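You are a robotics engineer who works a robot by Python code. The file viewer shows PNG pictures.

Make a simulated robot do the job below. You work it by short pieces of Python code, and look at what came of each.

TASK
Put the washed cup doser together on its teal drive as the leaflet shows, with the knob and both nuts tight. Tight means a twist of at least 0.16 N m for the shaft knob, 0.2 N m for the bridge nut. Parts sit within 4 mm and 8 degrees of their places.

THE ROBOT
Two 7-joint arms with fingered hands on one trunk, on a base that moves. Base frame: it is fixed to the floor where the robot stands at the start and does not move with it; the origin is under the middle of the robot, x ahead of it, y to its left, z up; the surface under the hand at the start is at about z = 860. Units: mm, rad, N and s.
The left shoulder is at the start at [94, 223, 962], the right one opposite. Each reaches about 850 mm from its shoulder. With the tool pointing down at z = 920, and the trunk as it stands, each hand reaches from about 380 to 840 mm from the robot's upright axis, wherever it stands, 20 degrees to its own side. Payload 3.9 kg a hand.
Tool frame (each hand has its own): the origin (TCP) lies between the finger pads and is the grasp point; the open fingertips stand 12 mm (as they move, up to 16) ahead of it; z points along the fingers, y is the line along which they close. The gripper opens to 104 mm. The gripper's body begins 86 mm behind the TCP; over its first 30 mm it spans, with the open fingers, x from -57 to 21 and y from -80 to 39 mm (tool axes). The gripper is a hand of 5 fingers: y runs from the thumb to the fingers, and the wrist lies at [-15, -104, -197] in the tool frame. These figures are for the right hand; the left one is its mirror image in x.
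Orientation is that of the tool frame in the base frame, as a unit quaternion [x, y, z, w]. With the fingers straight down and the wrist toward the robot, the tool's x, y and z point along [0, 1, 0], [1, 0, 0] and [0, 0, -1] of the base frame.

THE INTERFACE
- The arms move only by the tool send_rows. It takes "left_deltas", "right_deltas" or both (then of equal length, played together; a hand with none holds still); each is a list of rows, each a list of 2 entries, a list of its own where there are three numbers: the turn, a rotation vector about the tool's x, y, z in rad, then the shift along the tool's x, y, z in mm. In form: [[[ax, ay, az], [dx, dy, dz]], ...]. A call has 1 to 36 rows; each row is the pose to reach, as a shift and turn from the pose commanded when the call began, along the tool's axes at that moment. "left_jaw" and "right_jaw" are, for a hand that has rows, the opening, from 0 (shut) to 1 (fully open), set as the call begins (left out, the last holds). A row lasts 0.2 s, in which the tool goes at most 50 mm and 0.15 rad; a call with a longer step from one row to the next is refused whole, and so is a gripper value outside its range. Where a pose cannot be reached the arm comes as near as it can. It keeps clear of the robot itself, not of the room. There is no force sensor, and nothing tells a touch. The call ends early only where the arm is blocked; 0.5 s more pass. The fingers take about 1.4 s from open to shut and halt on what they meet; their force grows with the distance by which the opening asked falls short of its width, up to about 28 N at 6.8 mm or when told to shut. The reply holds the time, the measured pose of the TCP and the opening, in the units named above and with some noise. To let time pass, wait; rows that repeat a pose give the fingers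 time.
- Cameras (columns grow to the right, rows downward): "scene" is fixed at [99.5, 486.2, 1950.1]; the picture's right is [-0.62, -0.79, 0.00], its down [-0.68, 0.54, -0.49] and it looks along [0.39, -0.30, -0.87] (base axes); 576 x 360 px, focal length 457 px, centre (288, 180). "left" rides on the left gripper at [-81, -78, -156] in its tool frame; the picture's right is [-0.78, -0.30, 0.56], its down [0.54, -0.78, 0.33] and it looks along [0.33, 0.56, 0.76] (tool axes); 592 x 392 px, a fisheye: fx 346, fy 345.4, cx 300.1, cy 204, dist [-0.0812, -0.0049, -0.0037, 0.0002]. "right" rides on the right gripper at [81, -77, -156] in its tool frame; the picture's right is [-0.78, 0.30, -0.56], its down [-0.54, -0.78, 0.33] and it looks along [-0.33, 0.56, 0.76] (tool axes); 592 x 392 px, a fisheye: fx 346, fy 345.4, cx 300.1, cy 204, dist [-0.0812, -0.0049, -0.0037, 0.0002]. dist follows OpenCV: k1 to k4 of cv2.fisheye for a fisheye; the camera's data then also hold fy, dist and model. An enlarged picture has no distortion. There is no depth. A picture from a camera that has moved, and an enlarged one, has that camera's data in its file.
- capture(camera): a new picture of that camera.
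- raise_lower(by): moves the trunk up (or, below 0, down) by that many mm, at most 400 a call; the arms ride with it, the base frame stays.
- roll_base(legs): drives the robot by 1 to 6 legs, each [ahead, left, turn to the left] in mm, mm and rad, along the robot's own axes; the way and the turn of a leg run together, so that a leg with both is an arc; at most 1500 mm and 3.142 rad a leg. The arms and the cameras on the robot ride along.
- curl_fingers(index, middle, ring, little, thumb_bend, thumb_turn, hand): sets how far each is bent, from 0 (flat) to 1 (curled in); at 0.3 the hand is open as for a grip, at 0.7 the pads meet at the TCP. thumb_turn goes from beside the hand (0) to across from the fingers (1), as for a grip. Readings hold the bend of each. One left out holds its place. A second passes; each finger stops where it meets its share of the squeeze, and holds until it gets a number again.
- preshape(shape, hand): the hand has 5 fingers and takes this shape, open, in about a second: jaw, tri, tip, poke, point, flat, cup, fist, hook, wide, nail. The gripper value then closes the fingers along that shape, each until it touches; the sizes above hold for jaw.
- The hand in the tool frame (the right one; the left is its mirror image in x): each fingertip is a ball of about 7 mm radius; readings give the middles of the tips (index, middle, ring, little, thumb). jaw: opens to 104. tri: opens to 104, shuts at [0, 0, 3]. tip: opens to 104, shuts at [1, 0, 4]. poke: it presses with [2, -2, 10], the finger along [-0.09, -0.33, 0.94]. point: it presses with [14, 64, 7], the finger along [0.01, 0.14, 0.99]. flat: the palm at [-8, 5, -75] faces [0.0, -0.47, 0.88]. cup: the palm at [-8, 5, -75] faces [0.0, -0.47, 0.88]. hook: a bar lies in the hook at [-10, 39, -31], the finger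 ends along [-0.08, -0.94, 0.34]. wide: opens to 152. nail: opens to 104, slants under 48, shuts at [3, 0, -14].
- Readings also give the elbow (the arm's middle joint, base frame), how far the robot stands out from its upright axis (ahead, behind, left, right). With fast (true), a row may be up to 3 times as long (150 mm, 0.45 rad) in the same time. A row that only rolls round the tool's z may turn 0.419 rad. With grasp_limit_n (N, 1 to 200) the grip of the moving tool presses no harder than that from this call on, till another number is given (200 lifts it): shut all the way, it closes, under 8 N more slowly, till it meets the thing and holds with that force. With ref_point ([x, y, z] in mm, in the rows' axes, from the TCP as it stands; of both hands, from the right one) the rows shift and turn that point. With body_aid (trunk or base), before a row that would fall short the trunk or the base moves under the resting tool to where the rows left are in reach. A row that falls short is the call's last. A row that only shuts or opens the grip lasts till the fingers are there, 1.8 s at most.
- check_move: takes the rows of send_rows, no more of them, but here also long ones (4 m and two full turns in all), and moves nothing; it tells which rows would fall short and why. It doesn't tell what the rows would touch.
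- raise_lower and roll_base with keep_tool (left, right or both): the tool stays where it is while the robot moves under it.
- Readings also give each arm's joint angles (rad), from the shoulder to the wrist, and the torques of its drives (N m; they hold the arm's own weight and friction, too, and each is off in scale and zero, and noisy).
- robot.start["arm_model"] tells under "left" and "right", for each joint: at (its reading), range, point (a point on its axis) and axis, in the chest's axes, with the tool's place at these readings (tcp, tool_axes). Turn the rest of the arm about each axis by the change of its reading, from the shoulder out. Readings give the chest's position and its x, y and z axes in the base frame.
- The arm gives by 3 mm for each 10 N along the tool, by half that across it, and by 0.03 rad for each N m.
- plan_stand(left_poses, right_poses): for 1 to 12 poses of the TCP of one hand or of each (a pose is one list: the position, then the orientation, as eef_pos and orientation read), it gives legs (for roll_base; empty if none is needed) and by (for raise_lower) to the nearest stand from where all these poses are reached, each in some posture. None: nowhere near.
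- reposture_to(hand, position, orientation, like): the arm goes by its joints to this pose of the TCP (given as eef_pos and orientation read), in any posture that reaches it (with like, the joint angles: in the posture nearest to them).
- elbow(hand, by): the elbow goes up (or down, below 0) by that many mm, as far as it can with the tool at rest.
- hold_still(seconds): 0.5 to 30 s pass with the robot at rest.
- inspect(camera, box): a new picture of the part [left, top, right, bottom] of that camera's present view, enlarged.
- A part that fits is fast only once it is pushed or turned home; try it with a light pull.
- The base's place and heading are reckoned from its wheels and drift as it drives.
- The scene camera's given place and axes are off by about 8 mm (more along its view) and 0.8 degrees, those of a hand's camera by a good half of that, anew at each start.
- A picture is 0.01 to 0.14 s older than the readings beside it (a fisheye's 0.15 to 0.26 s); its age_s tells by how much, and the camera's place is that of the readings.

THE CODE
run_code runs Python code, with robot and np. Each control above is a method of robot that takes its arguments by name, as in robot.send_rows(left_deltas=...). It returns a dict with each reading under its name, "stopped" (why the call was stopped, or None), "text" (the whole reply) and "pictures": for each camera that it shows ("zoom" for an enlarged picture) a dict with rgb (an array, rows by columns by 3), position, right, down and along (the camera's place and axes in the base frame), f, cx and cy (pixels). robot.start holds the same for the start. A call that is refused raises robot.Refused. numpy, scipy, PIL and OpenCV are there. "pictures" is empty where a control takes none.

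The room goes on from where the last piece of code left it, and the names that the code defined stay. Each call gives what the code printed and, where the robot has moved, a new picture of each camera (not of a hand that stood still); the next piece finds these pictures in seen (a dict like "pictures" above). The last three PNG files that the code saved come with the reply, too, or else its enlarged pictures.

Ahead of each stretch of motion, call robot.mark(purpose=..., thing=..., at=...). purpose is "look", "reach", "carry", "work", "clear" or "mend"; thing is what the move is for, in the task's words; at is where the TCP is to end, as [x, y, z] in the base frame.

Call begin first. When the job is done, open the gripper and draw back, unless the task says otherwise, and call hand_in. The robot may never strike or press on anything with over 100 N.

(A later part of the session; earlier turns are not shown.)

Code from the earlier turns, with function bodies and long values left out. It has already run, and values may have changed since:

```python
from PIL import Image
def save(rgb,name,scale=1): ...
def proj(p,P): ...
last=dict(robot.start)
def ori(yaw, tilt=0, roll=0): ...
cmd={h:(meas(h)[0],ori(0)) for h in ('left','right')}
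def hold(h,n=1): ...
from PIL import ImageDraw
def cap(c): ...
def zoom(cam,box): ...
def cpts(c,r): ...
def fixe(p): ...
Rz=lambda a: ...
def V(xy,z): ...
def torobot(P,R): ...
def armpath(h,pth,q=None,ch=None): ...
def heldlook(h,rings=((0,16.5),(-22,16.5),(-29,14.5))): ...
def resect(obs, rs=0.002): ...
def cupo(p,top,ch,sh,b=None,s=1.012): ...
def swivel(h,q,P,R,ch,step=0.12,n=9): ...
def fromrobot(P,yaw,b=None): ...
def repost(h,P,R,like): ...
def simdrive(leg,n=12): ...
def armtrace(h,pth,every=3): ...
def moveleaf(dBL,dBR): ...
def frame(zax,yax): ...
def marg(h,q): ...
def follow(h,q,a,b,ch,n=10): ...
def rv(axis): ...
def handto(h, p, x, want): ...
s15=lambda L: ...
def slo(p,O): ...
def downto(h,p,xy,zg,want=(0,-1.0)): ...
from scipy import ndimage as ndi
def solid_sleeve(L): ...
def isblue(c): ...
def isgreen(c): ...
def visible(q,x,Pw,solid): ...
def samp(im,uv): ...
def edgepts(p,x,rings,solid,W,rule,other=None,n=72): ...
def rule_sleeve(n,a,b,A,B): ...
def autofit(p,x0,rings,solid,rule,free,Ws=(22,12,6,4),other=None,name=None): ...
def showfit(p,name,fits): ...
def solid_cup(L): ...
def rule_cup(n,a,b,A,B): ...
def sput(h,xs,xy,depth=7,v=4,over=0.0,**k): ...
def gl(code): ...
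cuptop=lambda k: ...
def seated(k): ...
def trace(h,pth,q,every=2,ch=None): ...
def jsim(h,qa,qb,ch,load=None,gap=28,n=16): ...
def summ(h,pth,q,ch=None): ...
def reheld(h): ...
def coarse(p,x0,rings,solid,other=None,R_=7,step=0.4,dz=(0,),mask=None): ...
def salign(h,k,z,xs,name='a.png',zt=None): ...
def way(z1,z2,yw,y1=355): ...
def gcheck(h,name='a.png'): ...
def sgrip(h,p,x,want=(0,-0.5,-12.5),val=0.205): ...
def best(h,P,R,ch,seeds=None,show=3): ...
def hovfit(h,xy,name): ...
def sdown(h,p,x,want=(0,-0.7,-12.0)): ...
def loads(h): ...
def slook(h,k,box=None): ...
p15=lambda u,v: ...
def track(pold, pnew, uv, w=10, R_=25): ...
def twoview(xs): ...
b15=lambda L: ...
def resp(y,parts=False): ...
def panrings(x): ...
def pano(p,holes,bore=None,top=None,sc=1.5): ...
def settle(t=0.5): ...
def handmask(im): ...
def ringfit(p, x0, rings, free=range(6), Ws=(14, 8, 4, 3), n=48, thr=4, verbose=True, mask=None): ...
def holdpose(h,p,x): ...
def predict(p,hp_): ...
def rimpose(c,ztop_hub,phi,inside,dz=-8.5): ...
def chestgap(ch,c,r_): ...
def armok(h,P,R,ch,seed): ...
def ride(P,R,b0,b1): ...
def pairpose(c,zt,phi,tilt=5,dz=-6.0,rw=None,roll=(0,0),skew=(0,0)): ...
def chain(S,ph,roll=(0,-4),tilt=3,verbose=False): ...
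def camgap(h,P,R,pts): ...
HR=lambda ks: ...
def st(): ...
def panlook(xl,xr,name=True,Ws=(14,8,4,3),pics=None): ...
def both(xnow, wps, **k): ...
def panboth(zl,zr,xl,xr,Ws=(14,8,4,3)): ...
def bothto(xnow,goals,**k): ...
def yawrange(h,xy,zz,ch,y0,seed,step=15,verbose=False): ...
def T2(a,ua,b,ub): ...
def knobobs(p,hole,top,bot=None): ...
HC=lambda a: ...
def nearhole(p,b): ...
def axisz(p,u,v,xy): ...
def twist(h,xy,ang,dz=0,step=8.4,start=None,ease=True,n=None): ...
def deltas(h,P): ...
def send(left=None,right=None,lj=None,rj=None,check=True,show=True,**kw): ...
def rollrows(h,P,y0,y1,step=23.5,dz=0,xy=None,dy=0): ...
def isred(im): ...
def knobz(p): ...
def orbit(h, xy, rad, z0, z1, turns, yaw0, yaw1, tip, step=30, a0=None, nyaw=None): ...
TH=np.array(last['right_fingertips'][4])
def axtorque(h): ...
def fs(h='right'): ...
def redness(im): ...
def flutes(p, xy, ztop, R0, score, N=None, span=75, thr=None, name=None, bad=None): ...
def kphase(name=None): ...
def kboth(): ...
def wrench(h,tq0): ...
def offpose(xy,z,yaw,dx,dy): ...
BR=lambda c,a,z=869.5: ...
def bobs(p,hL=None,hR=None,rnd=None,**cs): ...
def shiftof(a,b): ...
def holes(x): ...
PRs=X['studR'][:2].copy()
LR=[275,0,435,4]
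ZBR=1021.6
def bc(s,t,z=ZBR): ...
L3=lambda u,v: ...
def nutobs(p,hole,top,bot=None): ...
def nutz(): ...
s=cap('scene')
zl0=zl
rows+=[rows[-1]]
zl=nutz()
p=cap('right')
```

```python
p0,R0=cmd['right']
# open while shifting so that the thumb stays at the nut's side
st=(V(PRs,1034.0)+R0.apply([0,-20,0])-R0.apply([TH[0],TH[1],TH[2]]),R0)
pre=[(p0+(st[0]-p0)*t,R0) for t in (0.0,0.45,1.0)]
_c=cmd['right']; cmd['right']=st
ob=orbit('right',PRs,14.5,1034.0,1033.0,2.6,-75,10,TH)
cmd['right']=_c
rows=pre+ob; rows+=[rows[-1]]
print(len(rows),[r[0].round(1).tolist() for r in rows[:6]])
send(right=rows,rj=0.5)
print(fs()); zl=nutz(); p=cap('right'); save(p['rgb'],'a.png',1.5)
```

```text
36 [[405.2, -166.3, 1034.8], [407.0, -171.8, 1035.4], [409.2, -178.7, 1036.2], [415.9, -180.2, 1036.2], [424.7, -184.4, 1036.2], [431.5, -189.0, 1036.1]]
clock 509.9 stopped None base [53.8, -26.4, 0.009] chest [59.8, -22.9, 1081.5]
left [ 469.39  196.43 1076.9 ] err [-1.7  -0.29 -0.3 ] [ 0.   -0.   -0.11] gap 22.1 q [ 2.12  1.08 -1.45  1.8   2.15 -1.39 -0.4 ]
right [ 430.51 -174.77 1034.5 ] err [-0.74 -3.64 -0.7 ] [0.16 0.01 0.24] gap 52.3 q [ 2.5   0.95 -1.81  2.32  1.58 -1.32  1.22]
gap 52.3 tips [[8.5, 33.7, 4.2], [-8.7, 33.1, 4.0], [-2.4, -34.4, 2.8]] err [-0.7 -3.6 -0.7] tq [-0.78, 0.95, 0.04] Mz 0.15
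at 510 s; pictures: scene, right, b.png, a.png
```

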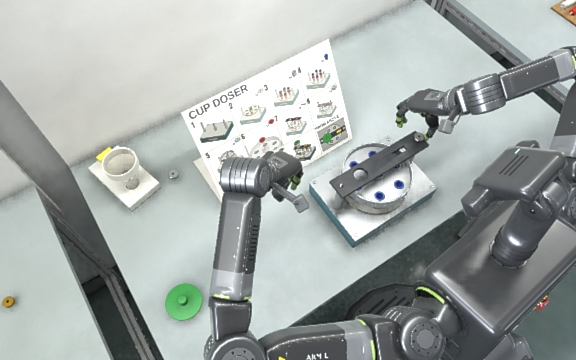

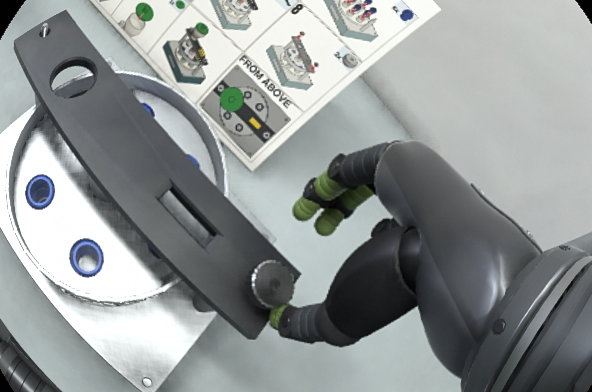

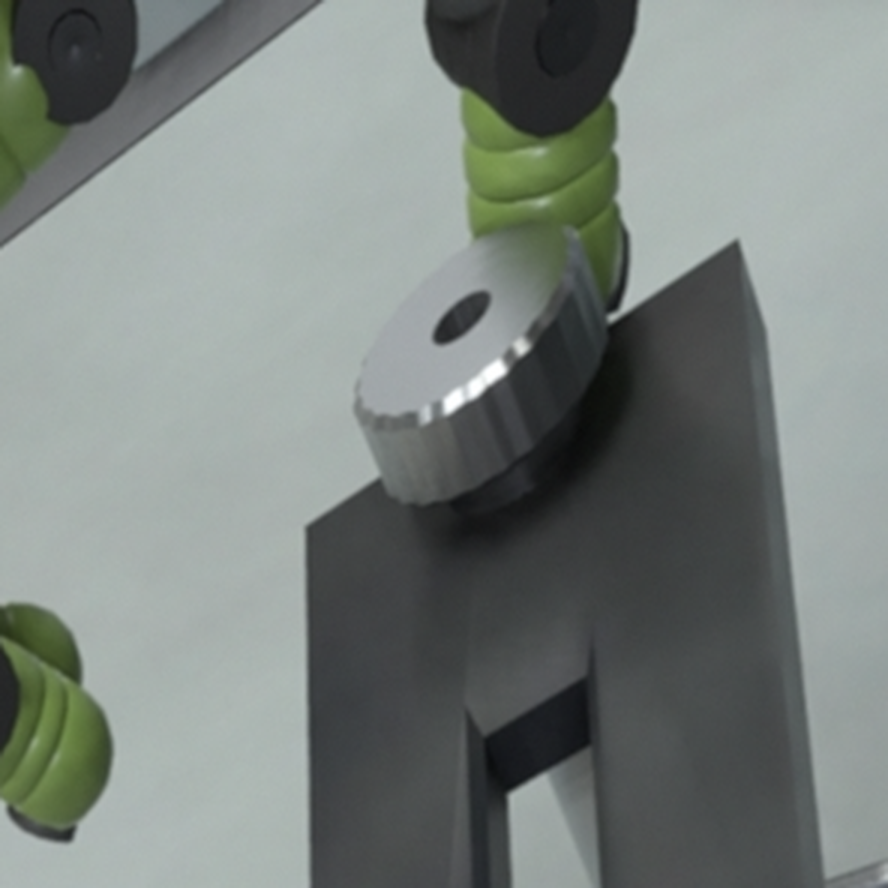

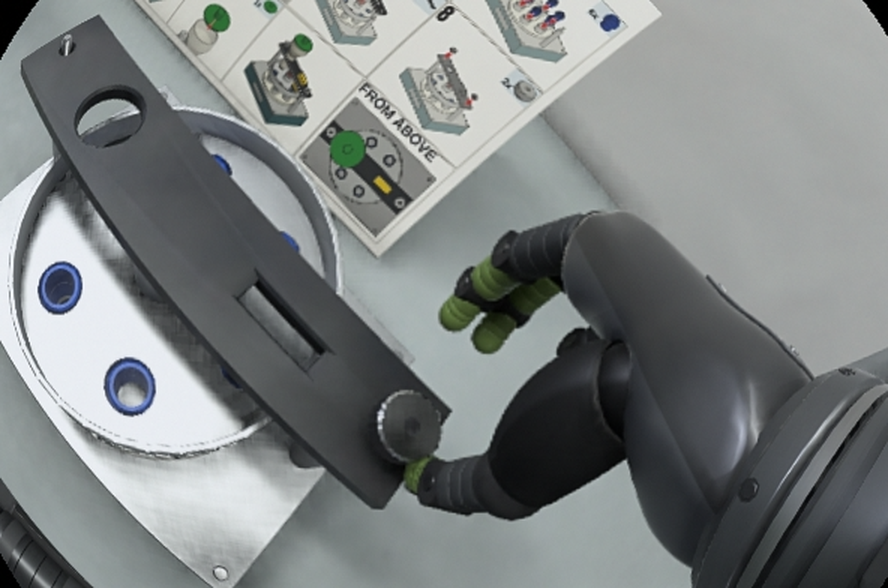

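```python
z2=zoom('left',[335,5,385,50]); print(z2['rgb'].shape)
im=z2['rgb'].astype(float); im=255*(im/255)**0.55
save(im.astype(np.uint8),'a.png',1.5)
```

```text
(592, 592, 3)
at 510 s; pictures: a.png
```

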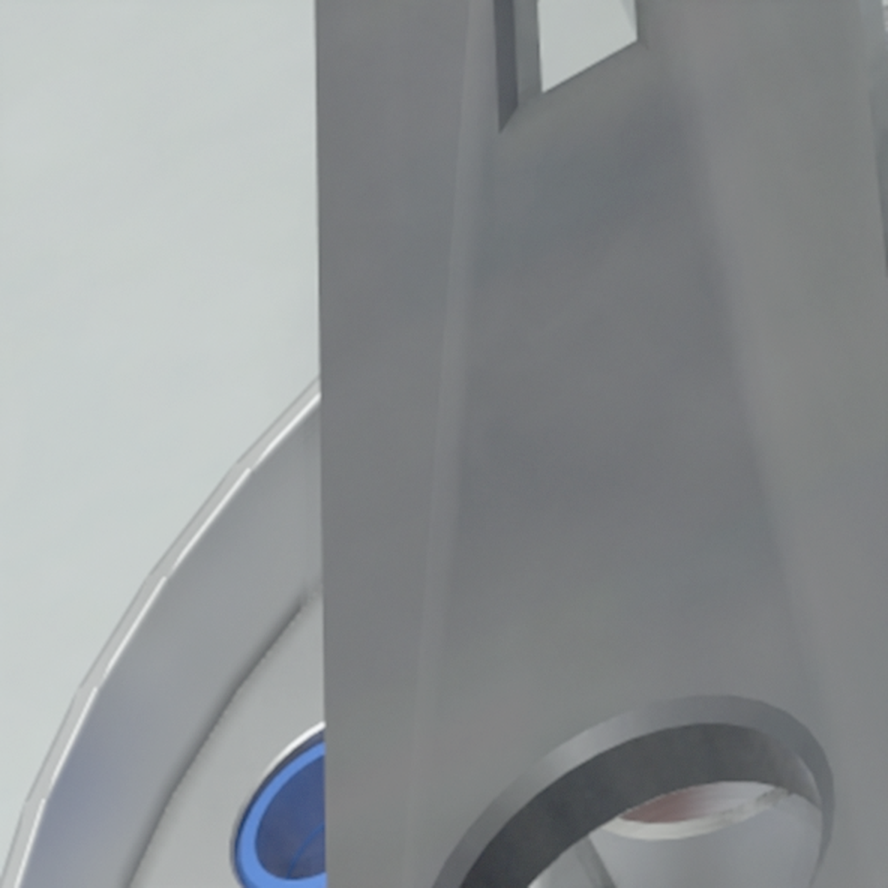

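```python
im=zl['rgb'][60:200,240:380].astype(float); im=np.clip(255*(im/110)**0.7,0,255)
save(im.astype(np.uint8),'a.png',6)
q=fixe(zl)
def up3(P): uv=proj(q,np.array(P,float)); return ((uv-[148,0]+.5)*3-.5).round(1)
print([ (s,t,up3(bc(s,t,ZBR)).tolist()) for s in (-1,1) for t in (-1,1)])
print([(z,up3(V(PRs,z)).tolist()) for z in (1021.6,1035,1036,1037,1038,1039,1040)])
```

```text
[(-1, -1, [938.3, 2266.7]), (-1, 1, [328.3, 2446.0]), (1, -1, [734.7, 243.2]), (1, 1, [303.9, 530.4])]
[(1021.6, [514.8, 472.5]), (1035, [468.5, 351.3]), (1036, [465.0, 342.0]), (1037, [461.4, 332.6]), (1038, [457.8, 323.2]), (1039, [454.1, 313.7]), (1040, [450.5, 304.2])]
at 510 s; pictures: a.png
```

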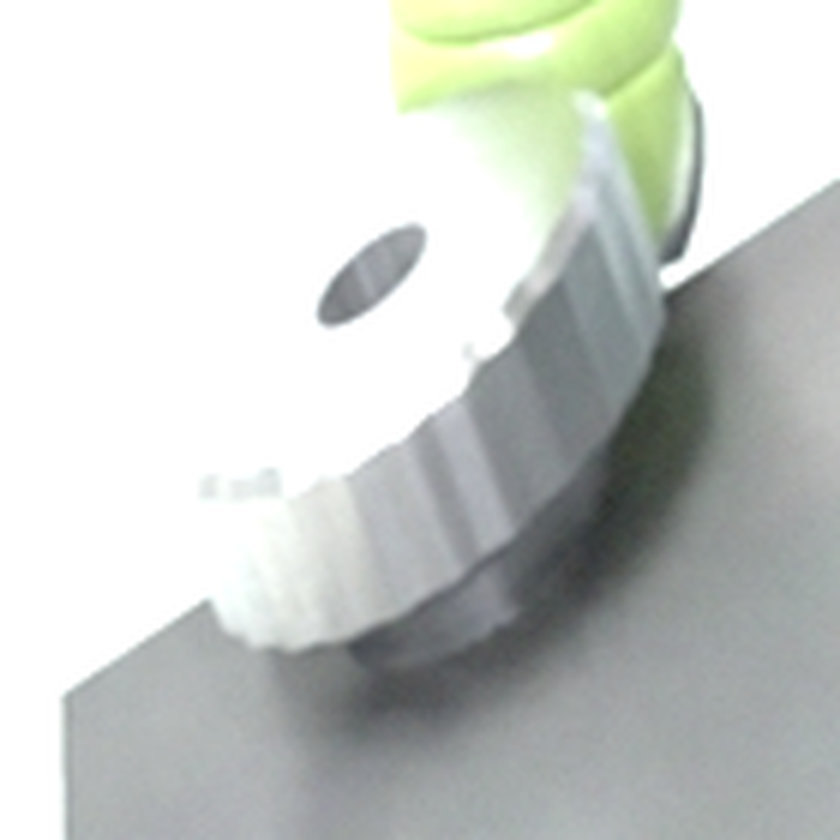

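```python
rows=orbit('right',PRs,12.5,1033.3,1033.0,2.8,10,10,TH); rows+=[rows[-1]]
print(len(rows))
send(right=rows)
print(fs()); zl=nutz()
def chk():
    q=fixe(zl)
    def up3(P): uv=proj(q,np.array(P,float)); return ((uv-[148,0]+.5)*3-.5).round(1)
    print([up3(bc(1,t,ZBR)).tolist() for t in (-1,1)],[(z,up3(V(PRs,z)).tolist()) for z in (1036,1038)])
chk()
```

```text
36
clock 517.6 stopped None base [53.8, -26.5, 0.009] chest [59.6, -23.3, 1081.6]
left [ 472.59  196.71 1077.2 ] err [ 1.5  -0.01  0.  ] [0. 0. 0.] gap 22.1 q [ 2.12  1.08 -1.46  1.8   2.15 -1.39 -0.4 ]
right [ 442.42 -173.23 1035.1 ] err [ 0.68 -2.59 -0.1 ] [ 0.18 -0.15  0.24] gap 56.6 q [ 2.48  0.93 -1.82  2.29  1.57 -1.31  1.2 ]
gap 56.6 tips [[8.5, 33.7, 4.2], [-8.7, 33.1, 4.0], [-3.1, -39.5, 2.9]] err [ 0.7 -2.6 -0.1] tq [-0.24, 0.93, 0.11] Mz 0.06
[[745.9, 241.8], [314.4, 528.6]] [(1036, [476.6, 340.0]), (1038, [469.5, 321.1])]
at 518 s; pictures: scene, right, b.png
```

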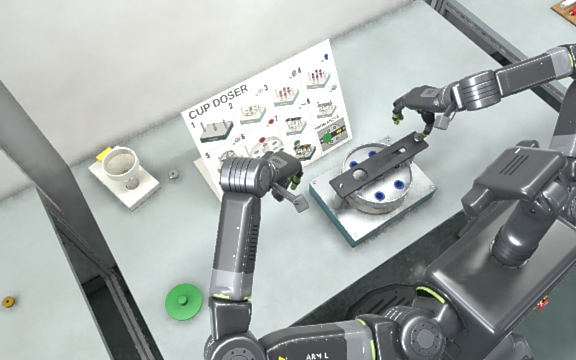

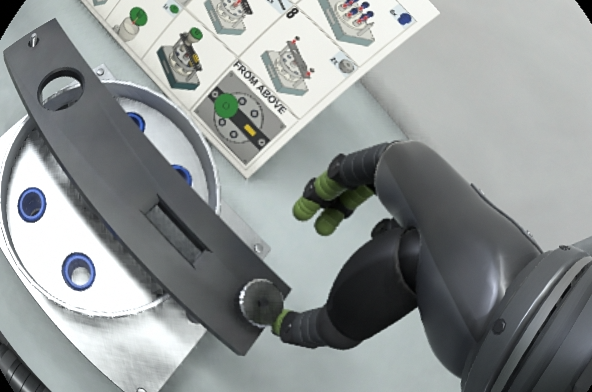

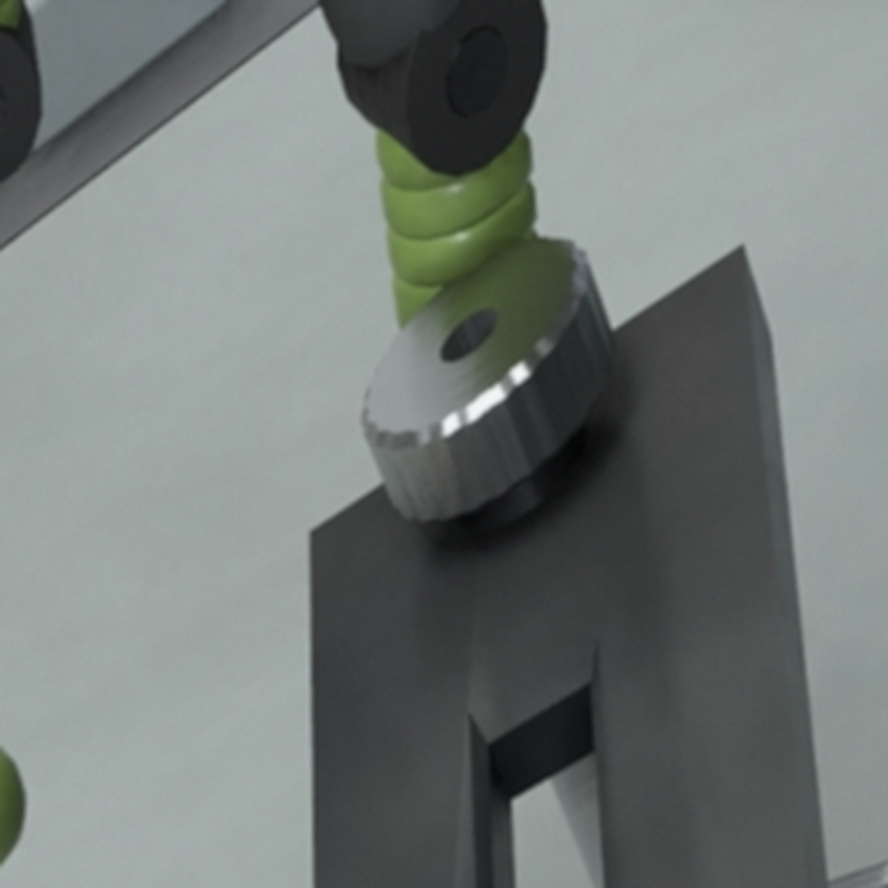

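```python
def collar(zl,name='a.png',off=(0,0),xy=PRs):
    q=fixe(zl); u0,v0=250,80; k=7
    im=zl['rgb'][v0:v0+120,u0:u0+120].astype(float); im=np.clip(255*(im/100)**0.8,0,255)
    I=Image.fromarray(im.astype(np.uint8)).resize((120*k,120*k),Image.LANCZOS); dr=ImageDraw.Draw(I)
    for z,r,c in ((1021.6,7,(255,255,0)),(1036.9,3.3,(255,0,0)),(1036.9-9.6,12.8,(0,255,255))):
        uv=proj(q,cpts(V(xy,z),r))+np.array(off)/3
        for u,v in (uv-[u0,v0]+.5)*k: dr.ellipse([u-1,v-1,u+1,v+1],fill=c)
    I.save(name)
collar(zl,off=(-7,3.3))
```

```text
at 518 s; pictures: a.png
```

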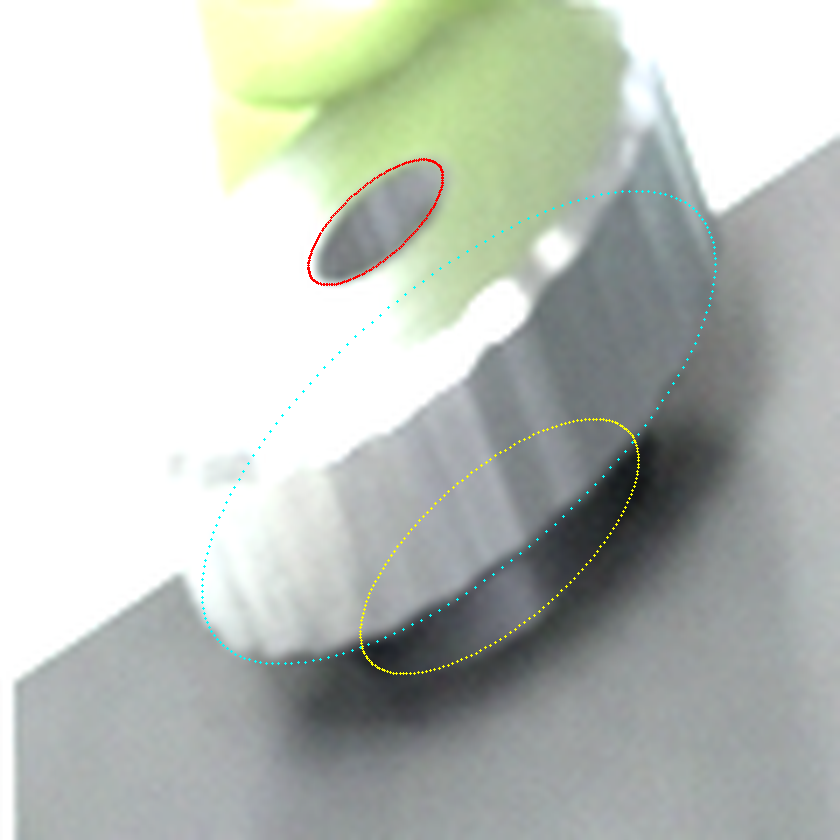

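```python
print(cmd['right'][0].round(1), last['text'][:600])
print(fs())
p=cap('right'); save(p['rgb'],'a.png',1.5); print(p['position'])
```

```text
[ 441.7 -170.6 1035.2] clock: 517.6
left_eef_pos: [480.8, 196.5, 1077.2]
left_orientation: [0.985, 0.174, 0.001, 0.001]
left_finger_gap: 22.1
left_shape: tri
left_bend: [0.61, 0.61, 0.95, 0.96, 0.61, 1.0]
left_fingertips: [[-9.0, 18.1, 3.7], [9.0, 19.0, 4.5], [24.3, -7.1, -55.3], [36.3, -7.7, -62.2], [0.1, -19.4, 3.2]]
left_joint angles: [2.115, 1.082, -1.456, 1.803, 2.147, -1.389, -0.401]
left_joint torques: [14.84, -2.64, 4.88, -1.86, 0.26, 0.85, -0.05]
left_elbow: [252.5, 482.0, 1148.7]
right_eef_pos: [452.6, -173.6, 1035.1]
right_orientation: [0.639, 0.769, 0.002, 0.0]
right_finger_gap: 56.6
right_shape: tri
rig
gap 56.6 tips [[8.5, 33.7, 4.2], [-8.7, 33.1, 4.0], [-3.1, -39.5, 2.9]] err [ 0.7 -2.6 -0.1] tq [-0.24, 0.93, 0.11] Mz 0.06
[ 351.04 -108.59 1191.72]
at 518 s; pictures: a.png
```

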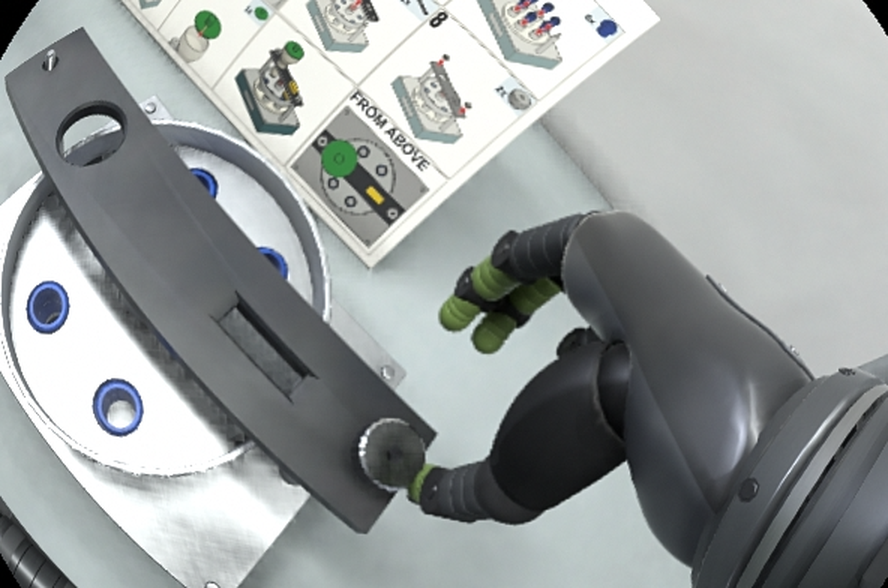

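```python
rows=orbit('right',PRs,12.5,1033.0,1032.6,3.24,10,0,TH,step=34.3); rows+=[rows[-1]]
print(len(rows), (rows[-1][0]+rows[-1][1].apply(TH))[:2]-PRs)
send(right=rows)
print(fs()); zl=nutz(); chk(); collar(zl)
```

```text
36 [-12.49  -0.36]
clock 525.4 stopped None base [53.7, -26.4, 0.009] chest [58.4, -22.4, 1082.8]
left [ 470.7   197.32 1076.8 ] err [-0.4  0.6 -0.4] [0. 0. 0.] gap 22.1 q [ 2.11  1.08 -1.46  1.8   2.15 -1.39 -0.4 ]
right [ 425.64 -169.04 1035.2 ] err [-0.99 -4.18  0.4 ] [ 0.16 -0.16  0.5 ] gap 55.4 q [ 2.54  0.86 -1.85  2.33  1.57 -1.39  1.46]
gap 55.4 tips [[8.5, 33.7, 4.2], [-8.7, 33.1, 4.0], [-1.0, -39.3, 2.3]] err [-1.  -4.2  0.4] tq [-1.45, 0.37, 0.07] Mz 0.07
[[728.2, 250.9], [299.7, 537.1]] [(1036, [459.9, 349.5]), (1038, [452.7, 330.8])]
at 525 s; pictures: scene, right, b.png, a.png
```

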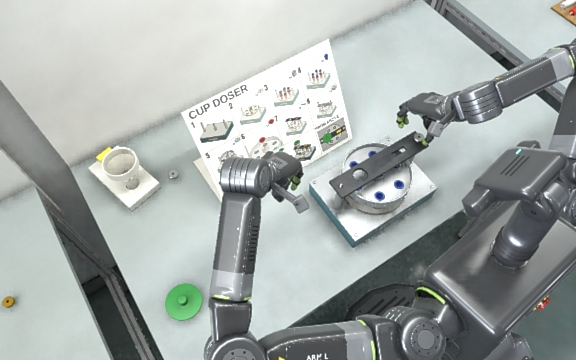

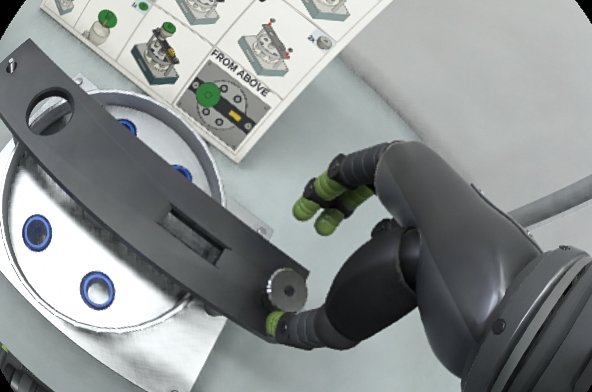

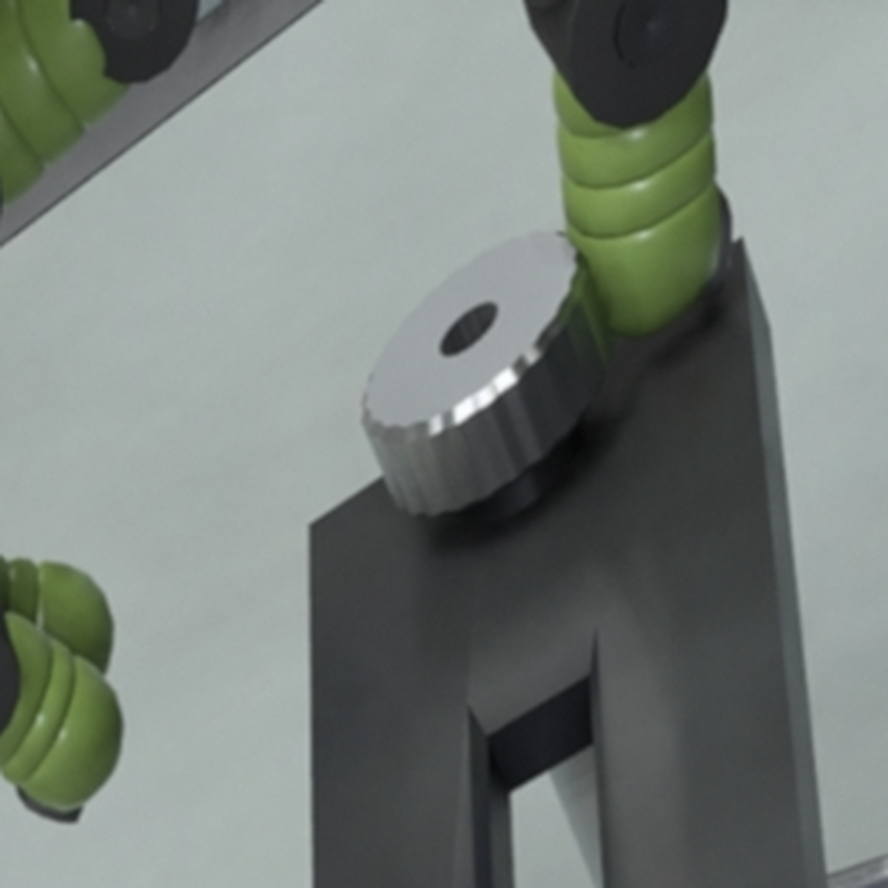

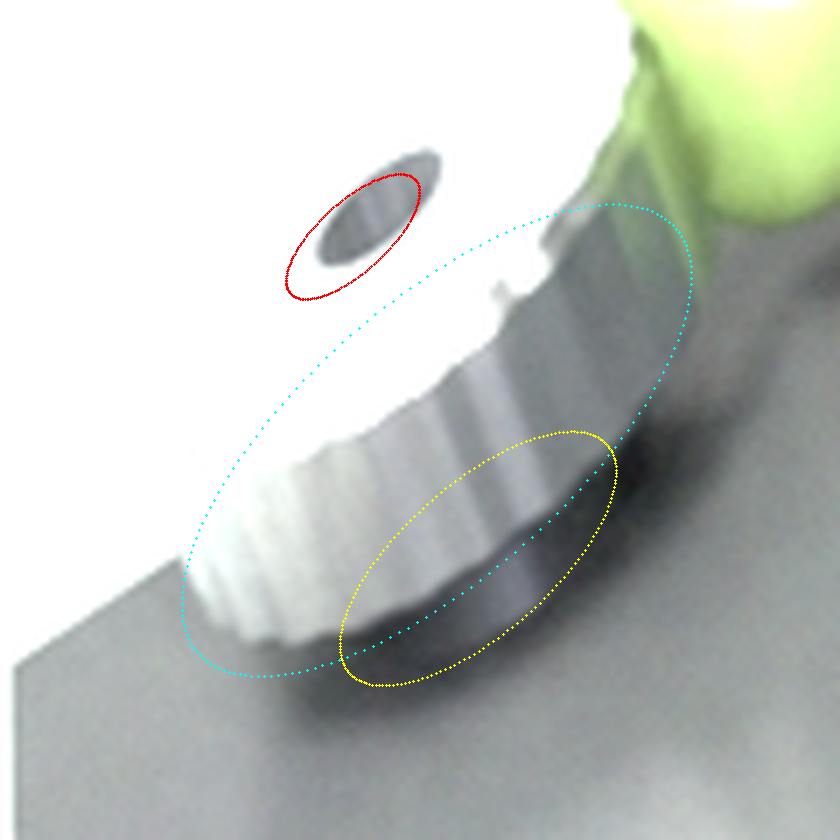

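```python
robot.mark(purpose='work',thing='bridge nut',at=torobot(V(PRs,1035.3),ori(0))[0].tolist())
g=offpose(PRs,1035.2,0,3.0,1.0); print(g[0])
p0,R0=cmd['right']
rows=[(p0+(g[0]-p0)*t,R0) for t in (0.45,0.9,1.0)]
send(right=rows,rj=0.31,show=False)
print(fs())
send(right=hold('right',1),rj=0.07,grasp_limit_n=21)
print(fs()); zl=nutz(); p=cap('right'); save(p['rgb'],'a.png',1.5)
```

```text
[ 405.93 -162.1  1035.2 ]
gap 39.5 tips [[9.0, 22.7, 4.5], [-7.7, 25.1, 3.7], [0.3, -30.3, 2.9]] err [-0.3 -2.7  0.2] tq [-0.82, 0.22, -0.1] Mz 0.21
clock 528.0 stopped None base [53.8, -26.4, 0.009] chest [58.9, -21.7, 1081.7]
left [ 470.89  196.32 1076.5 ] err [-0.2 -0.4 -0.7] [0. 0. 0.] gap 22.1 q [ 2.11  1.08 -1.46  1.8   2.15 -1.39 -0.4 ]
right [ 405.37 -163.63 1034.7 ] err [-0.56 -1.53 -0.5 ] [ 0.24 -0.08  0.5 ] gap 16.4 q [ 2.57  0.86 -1.82  2.39  1.61 -1.41  1.51]
gap 16.4 tips [[9.5, 14.1, 4.1], [-8.9, 15.2, 3.6], [-0.1, -18.2, 3.1]] err [-0.6 -1.5 -0.5] tq [-1.18, -0.05, -0.13] Mz 0.21
at 528 s; pictures: scene, right, b.png, a.png
```

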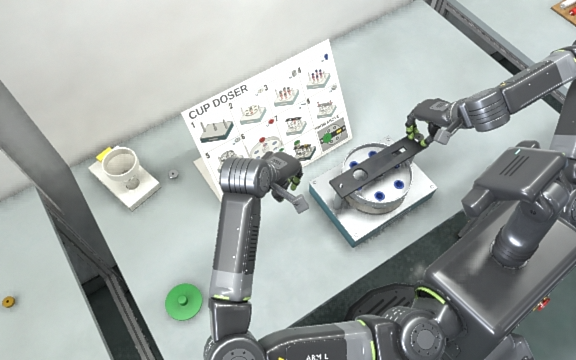

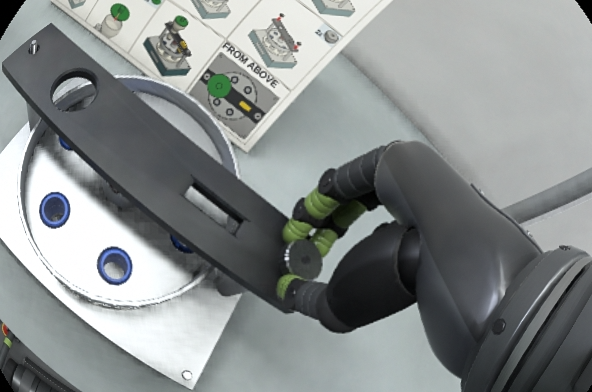

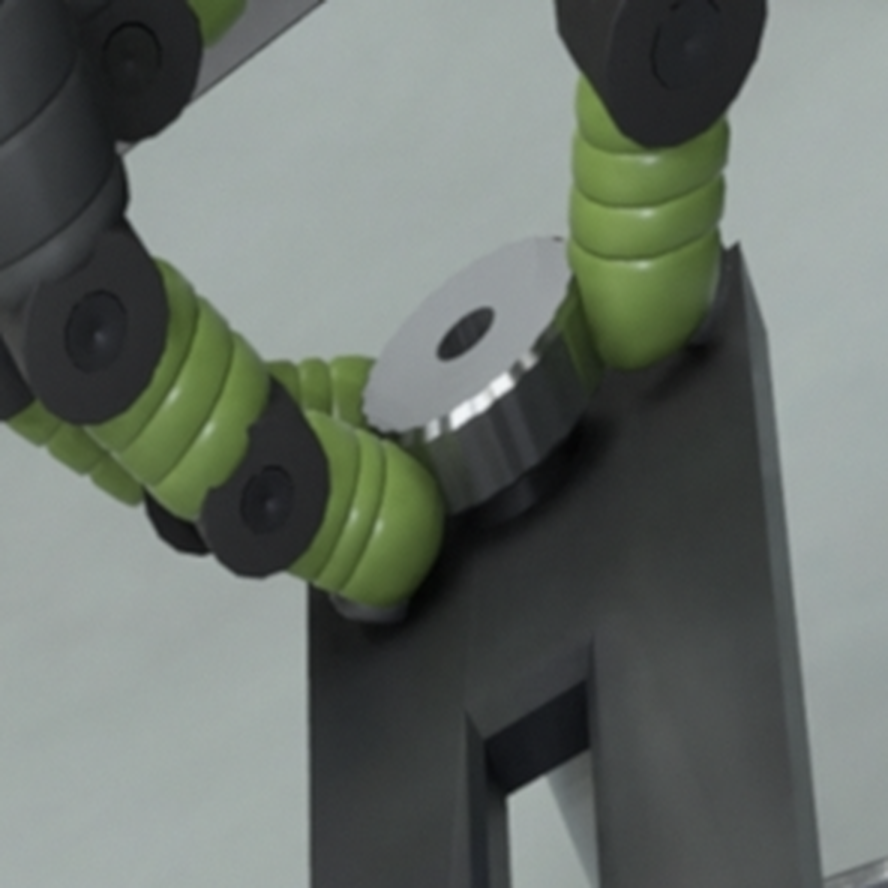

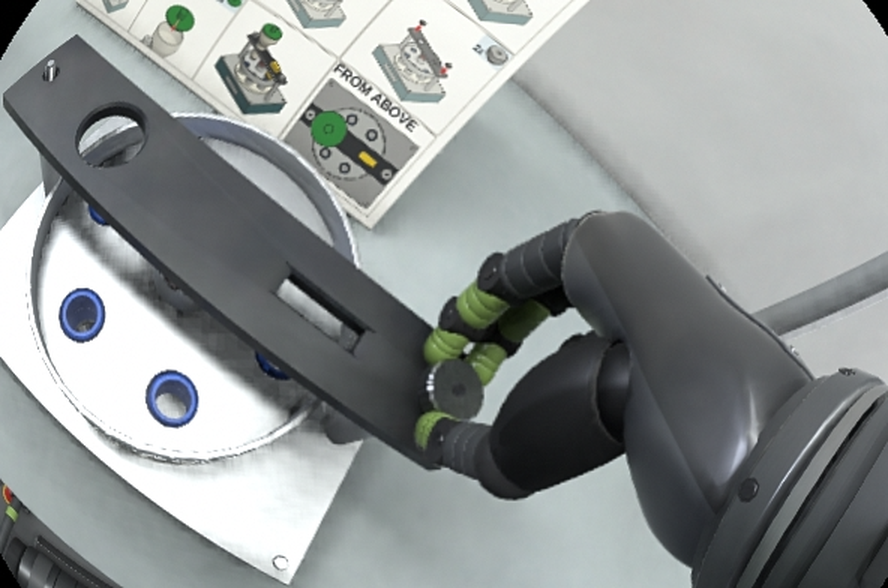

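```python
ZS=[zl]
for i in range(2):
    send(right=twist('right',PRs,-11,n=4),show=False); print(fs()); ZS.append(zoom('left',LR))
ims=[np.array(Image.fromarray(z['rgb'][60:200,250:380].astype(np.uint8)).resize((390,420),Image.LANCZOS)) for z in ZS]
save(np.hstack(ims),'b.png',1)
```

```text
gap 16.9 tips [[9.4, 12.8, 4.2], [-8.2, 15.1, 2.6], [-0.1, -18.2, 3.1]] err [-0.7  0.6  0.5] tq [-1.6, -0.12, -0.02] Mz 0.17
gap 16.6 tips [[8.1, 13.0, 3.8], [-8.8, 15.2, 3.6], [1.0, -18.8, 3.0]] err [-1.2  1.1  0.8] tq [-1.29, -0.04, -0.06] Mz 0.23
at 531 s; pictures: scene, right, b.png
```

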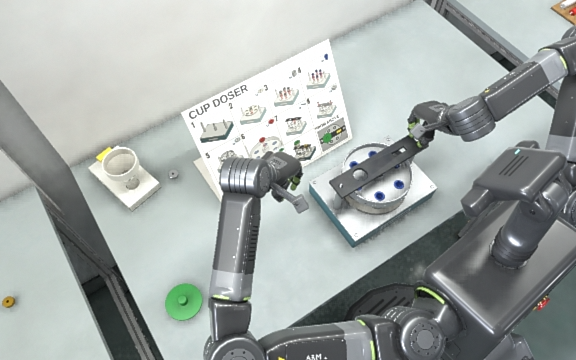

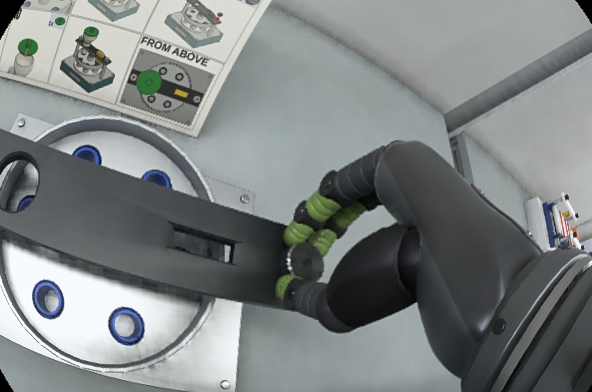

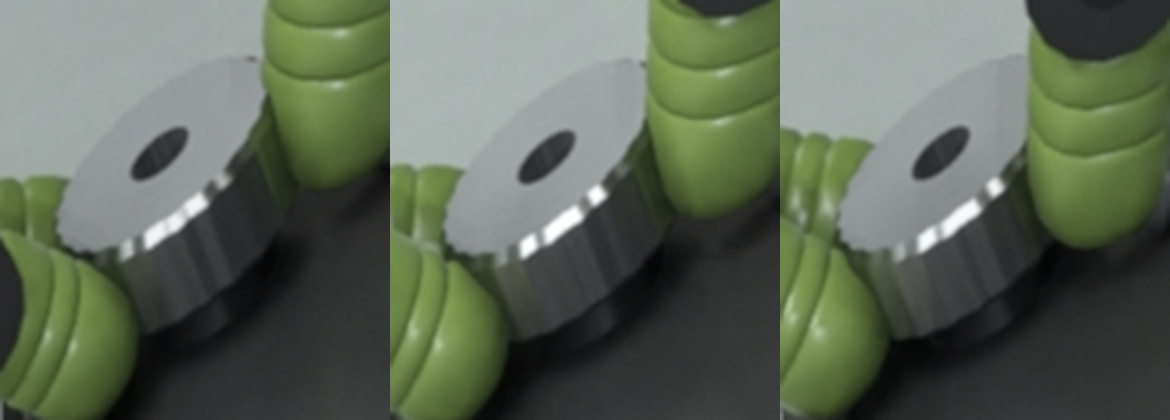

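```python
for a in (-28,-28):
    send(right=twist('right',PRs,a,n=5),show=False); print(fs()); ZS.append(zoom('left',LR))
ims=[np.array(Image.fromarray(z['rgb'][60:200,250:380].astype(np.uint8)).resize((390,420),Image.LANCZOS)) for z in ZS[-3:]]
save(np.hstack(ims),'b.png',1)
```

```text
gap 16.3 tips [[9.2, 13.1, 4.0], [-7.6, 14.9, 4.2], [0.3, -18.3, 3.6]] err [-2.   0.3  1. ] tq [-0.84, -0.73, -0.1] Mz 0.21
gap 16.0 tips [[9.4, 11.6, 2.6], [-9.6, 14.7, 4.0], [0.3, -18.3, 3.6]] err [-1.3  0.1 -0. ] tq [-0.46, -1.0, -0.09] Mz 0.19
at 534 s; pictures: scene, right, b.png
```

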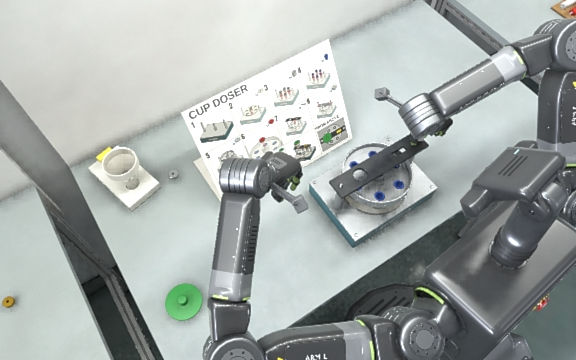

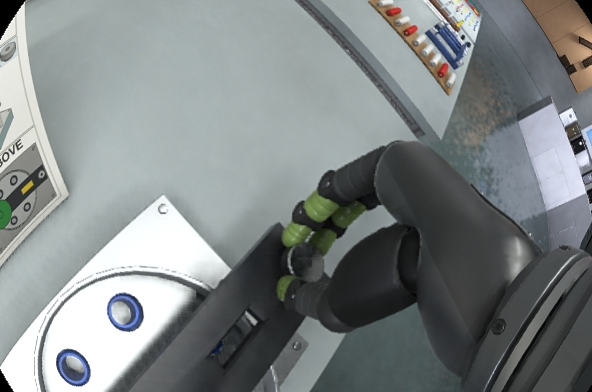

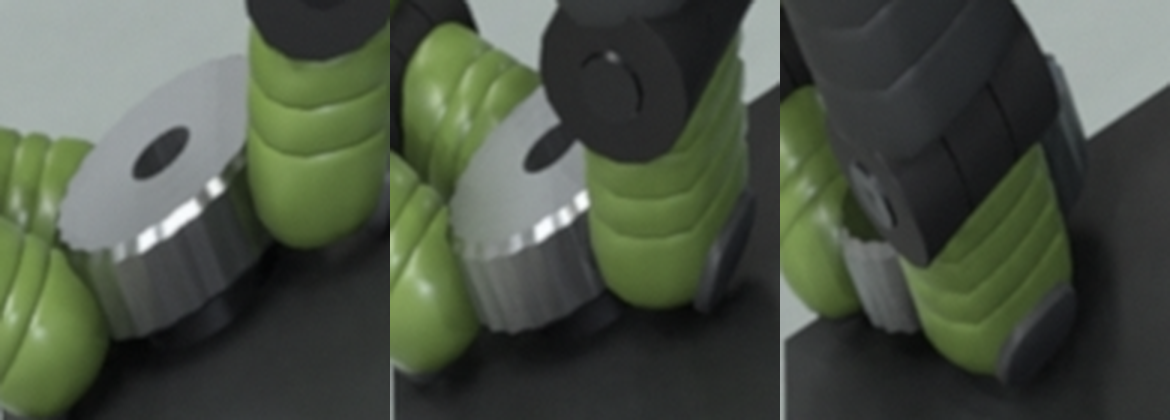

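```python
def rolloff(xy,z,y0,y1,step=23.5,dx=3.0,dy=1.0,tail=None):
    n=int(np.ceil(abs(y1-y0)/step))+1; w=np.ones(n); w[0]=w[-1]=0.5
    if tail: w=np.r_[w[:-1],tail]
    s=np.cumsum(w)/w.sum()
    return [offpose(xy,z,y0+(y1-y0)*t,dx,dy) for t in s]
rows=hold('right',2)+rolloff(PRs,1035.0,-78,122)
try:
    send(right=rows,rj=0.38,show=False); print(fs())
except Exception as e: print('refused',e)
```

```text
gap 39.9 tips [[8.7, 25.7, 3.3], [-7.3, 26.8, 3.6], [-0.5, -28.3, 2.4]] err [ 0.1 -3.1  2.1] tq [0.34, 0.56, -0.04] Mz 0.03
at 538 s; pictures: scene, right
```

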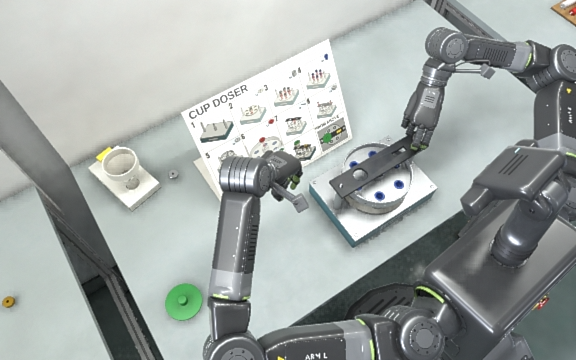

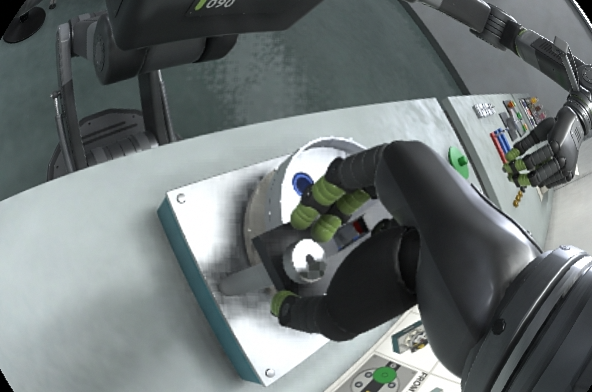

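```python
send(right=[offpose(PRs,1033.8,122,3.0,1.0)]*3,rj=0.07,grasp_limit_n=21,show=False); print(fs())
rows=rolloff(PRs,1035.0,122,-15,step=17,tail=[0.6,0.3,0.15])
rows=[(p+[0,0,-1.2*(1-(i+1)/len(rows))],R) for i,(p,R) in enumerate(rows)]
send(right=rows,show=False); print(fs()); zl=nutz(); chk()
```

```text
gap 17.7 tips [[7.9, 14.1, 2.6], [-9.5, 17.4, 3.6], [-0.2, -15.7, 3.7]] err [-0.9 -2.   1.6] tq [0.78, 0.95, 0.01] Mz 0.0
gap 8.8 tips [[8.2, 7.0, 3.2], [-8.9, 14.5, 4.8], [9.8, -1.7, 0.3]] err [0.8 4.  2. ] tq [1.01, -2.25, -0.5] Mz 0.09
[[735.8, 247.8], [306.7, 533.5]] [(1036, [467.5, 345.6]), (1038, [460.4, 326.8])]
at 542 s; pictures: scene, right, b.png
```

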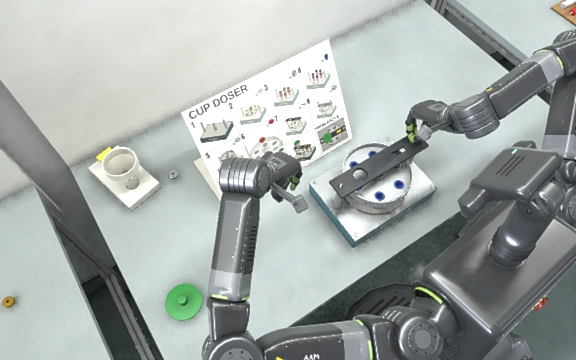

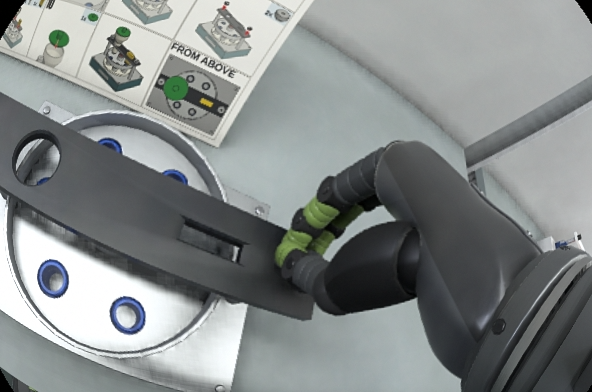

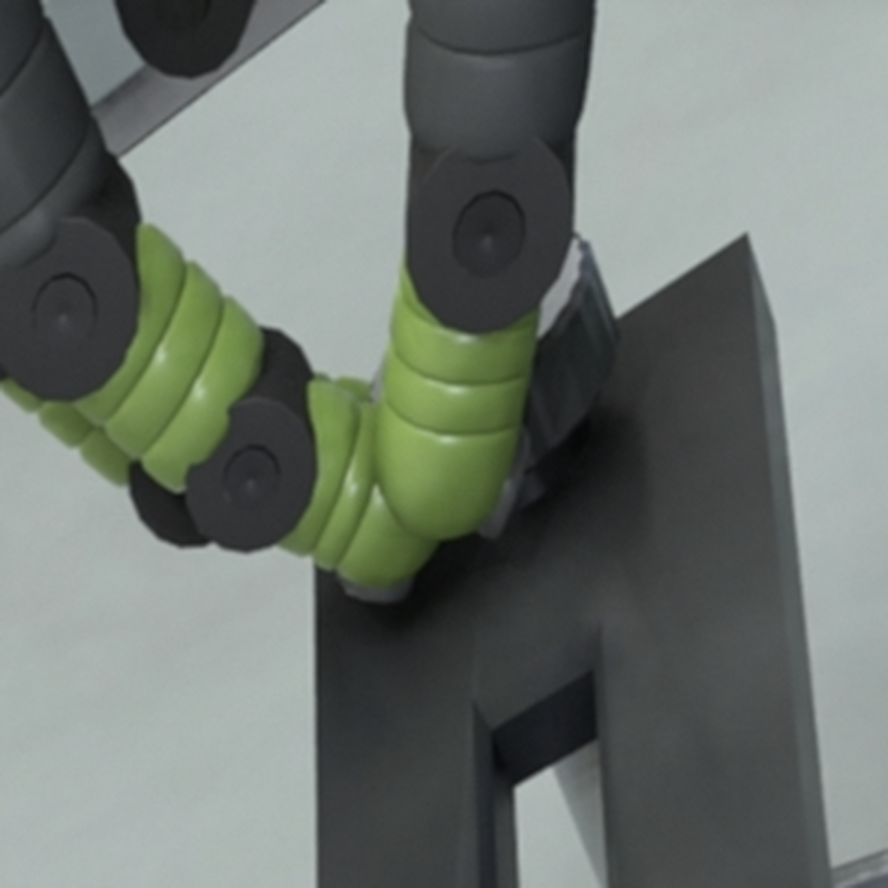

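```python
robot.mark(purpose='mend',thing='bridge nut',at=torobot(V(PRs,1035.3),ori(0))[0].tolist())
send(right=[offpose(PRs,1036,-15,10,1.0),offpose(PRs,1036.5,-15,15,1.0)],show=False); print(fs())
rows=[offpose(PRs,1036.5,-15,15,1.0),offpose(PRs,1036.2,-12,13,1.0),offpose(PRs,1036,-6,9,1.0),offpose(PRs,1035.6,1,5,1.0),offpose(PRs,1035.3,8,1.5,1.0),offpose(PRs,1035.2,14,0.5,1.0),offpose(PRs,1035.2,15,0.5,1.0)]
send(right=rows,rj=0.38,show=False); print(fs()); zl=nutz(); chk()
```

```text
gap 8.9 tips [[8.2, 7.0, 3.2], [-8.7, 14.2, 4.7], [4.0, -2.7, 0.0]] err [ 0.1 -2.1 -0.7] tq [0.22, -0.1, -0.19] Mz 0.17
gap 39.4 tips [[9.3, 27.5, 4.2], [-9.5, 27.2, 3.8], [0.6, -28.3, 3.6]] err [-1.2 -0.5  1.4] tq [-0.83, 0.37, -0.01] Mz 0.09
[[737.7, 243.6], [307.8, 530.4]] [(1036, [468.9, 342.1]), (1038, [461.7, 323.4])]
at 546 s; pictures: scene, right, b.png
```

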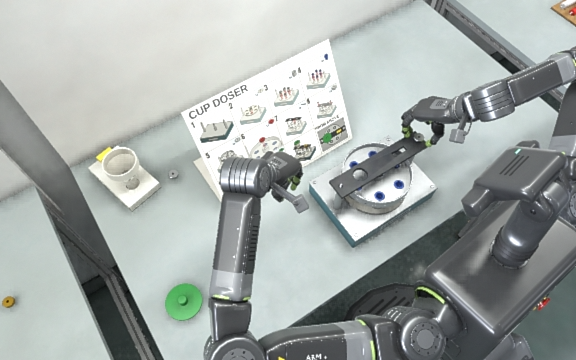

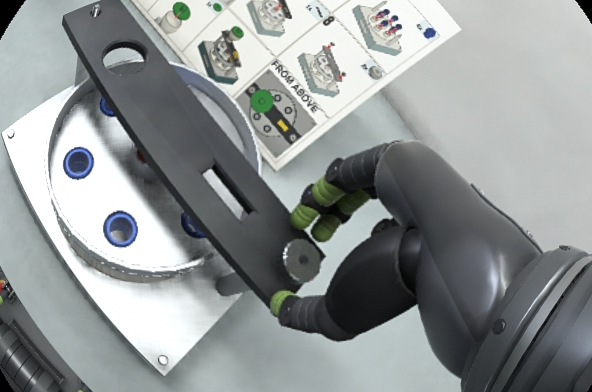

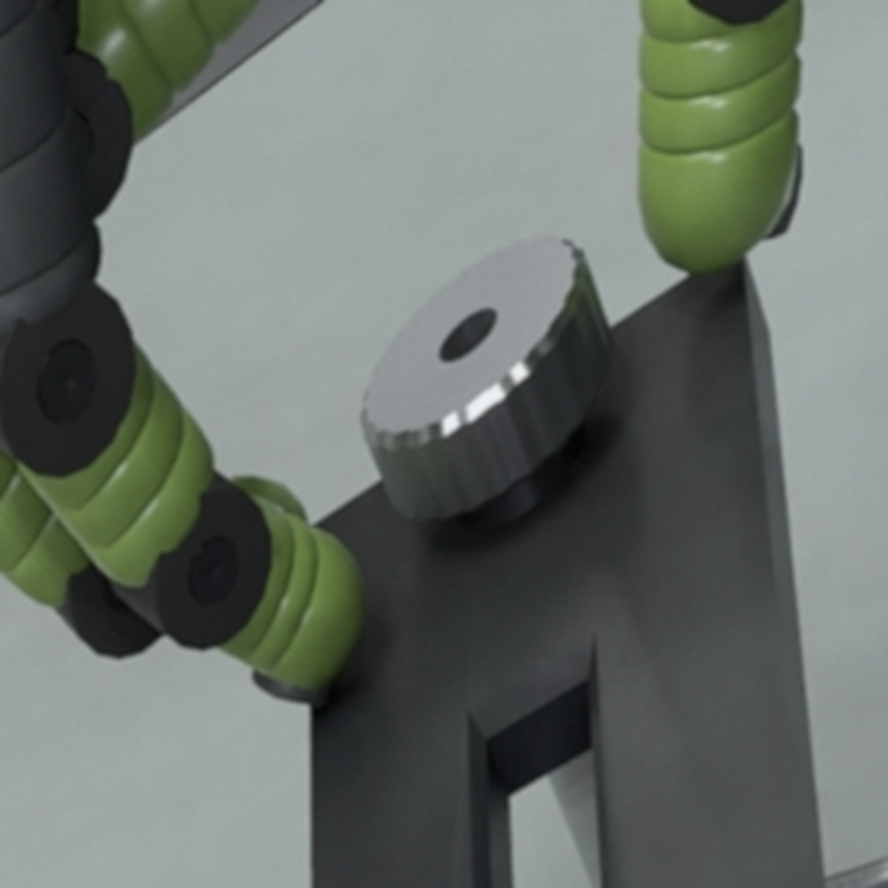

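```python
import cv2
def gray(p): return ndi.gaussian_filter(p['rgb'].astype(np.float32).mean(2),0.7)
def tm(a,b,box,s=8):
    u0,v0,u1,v1=box; t=a[v0:v1,u0:u1]; S=b[v0-s:v1+s,u0-s:u1+s]
    r=cv2.matchTemplate(S,t,cv2.TM_CCOEFF_NORMED); j,i=np.unravel_index(r.argmax(),r.shape)
    d=lambda m,c,p:0.5*(m-p)/(m-2*c+p)
    return np.array([i-s+d(r[j,i-1],r[j,i],r[j,i+1]),j-s+d(r[j-1,i],r[j,i],r[j+1,i])]),r.max()
REF=ZS[0]
def sink(z,ref=None):
    a=gray(ref or REF); b=gray(z)
    h,c1=tm(a,b,(290,100,317,122),s=16); s_,c2=tm(a,b,(296,225,355,290)); d=h-s_
    return round(float((d@[3.6,9.4])/(3.6**2+9.4**2)*3),2),d.round(2).tolist(),round(float(c1),2),round(float(c2),2)
for n,z in [('zl0',zl0)]+list(enumerate(ZS[:3]))+[('now',zl)]: print(n,sink(z))
```

```text
zl0 (-2.87, [-3.54, -8.95], 0.99, 0.98)
0 (-0.0, [0.0, -0.01], 1.0, 1.0)
1 (0.08, [0.09, 0.24], 1.0, 1.0)
2 (0.12, [0.1, 0.39], 0.99, 1.0)
now (0.16, [0.52, 0.39], 1.0, 0.99)
at 546 s; pictures: none, as the robot has not moved
```

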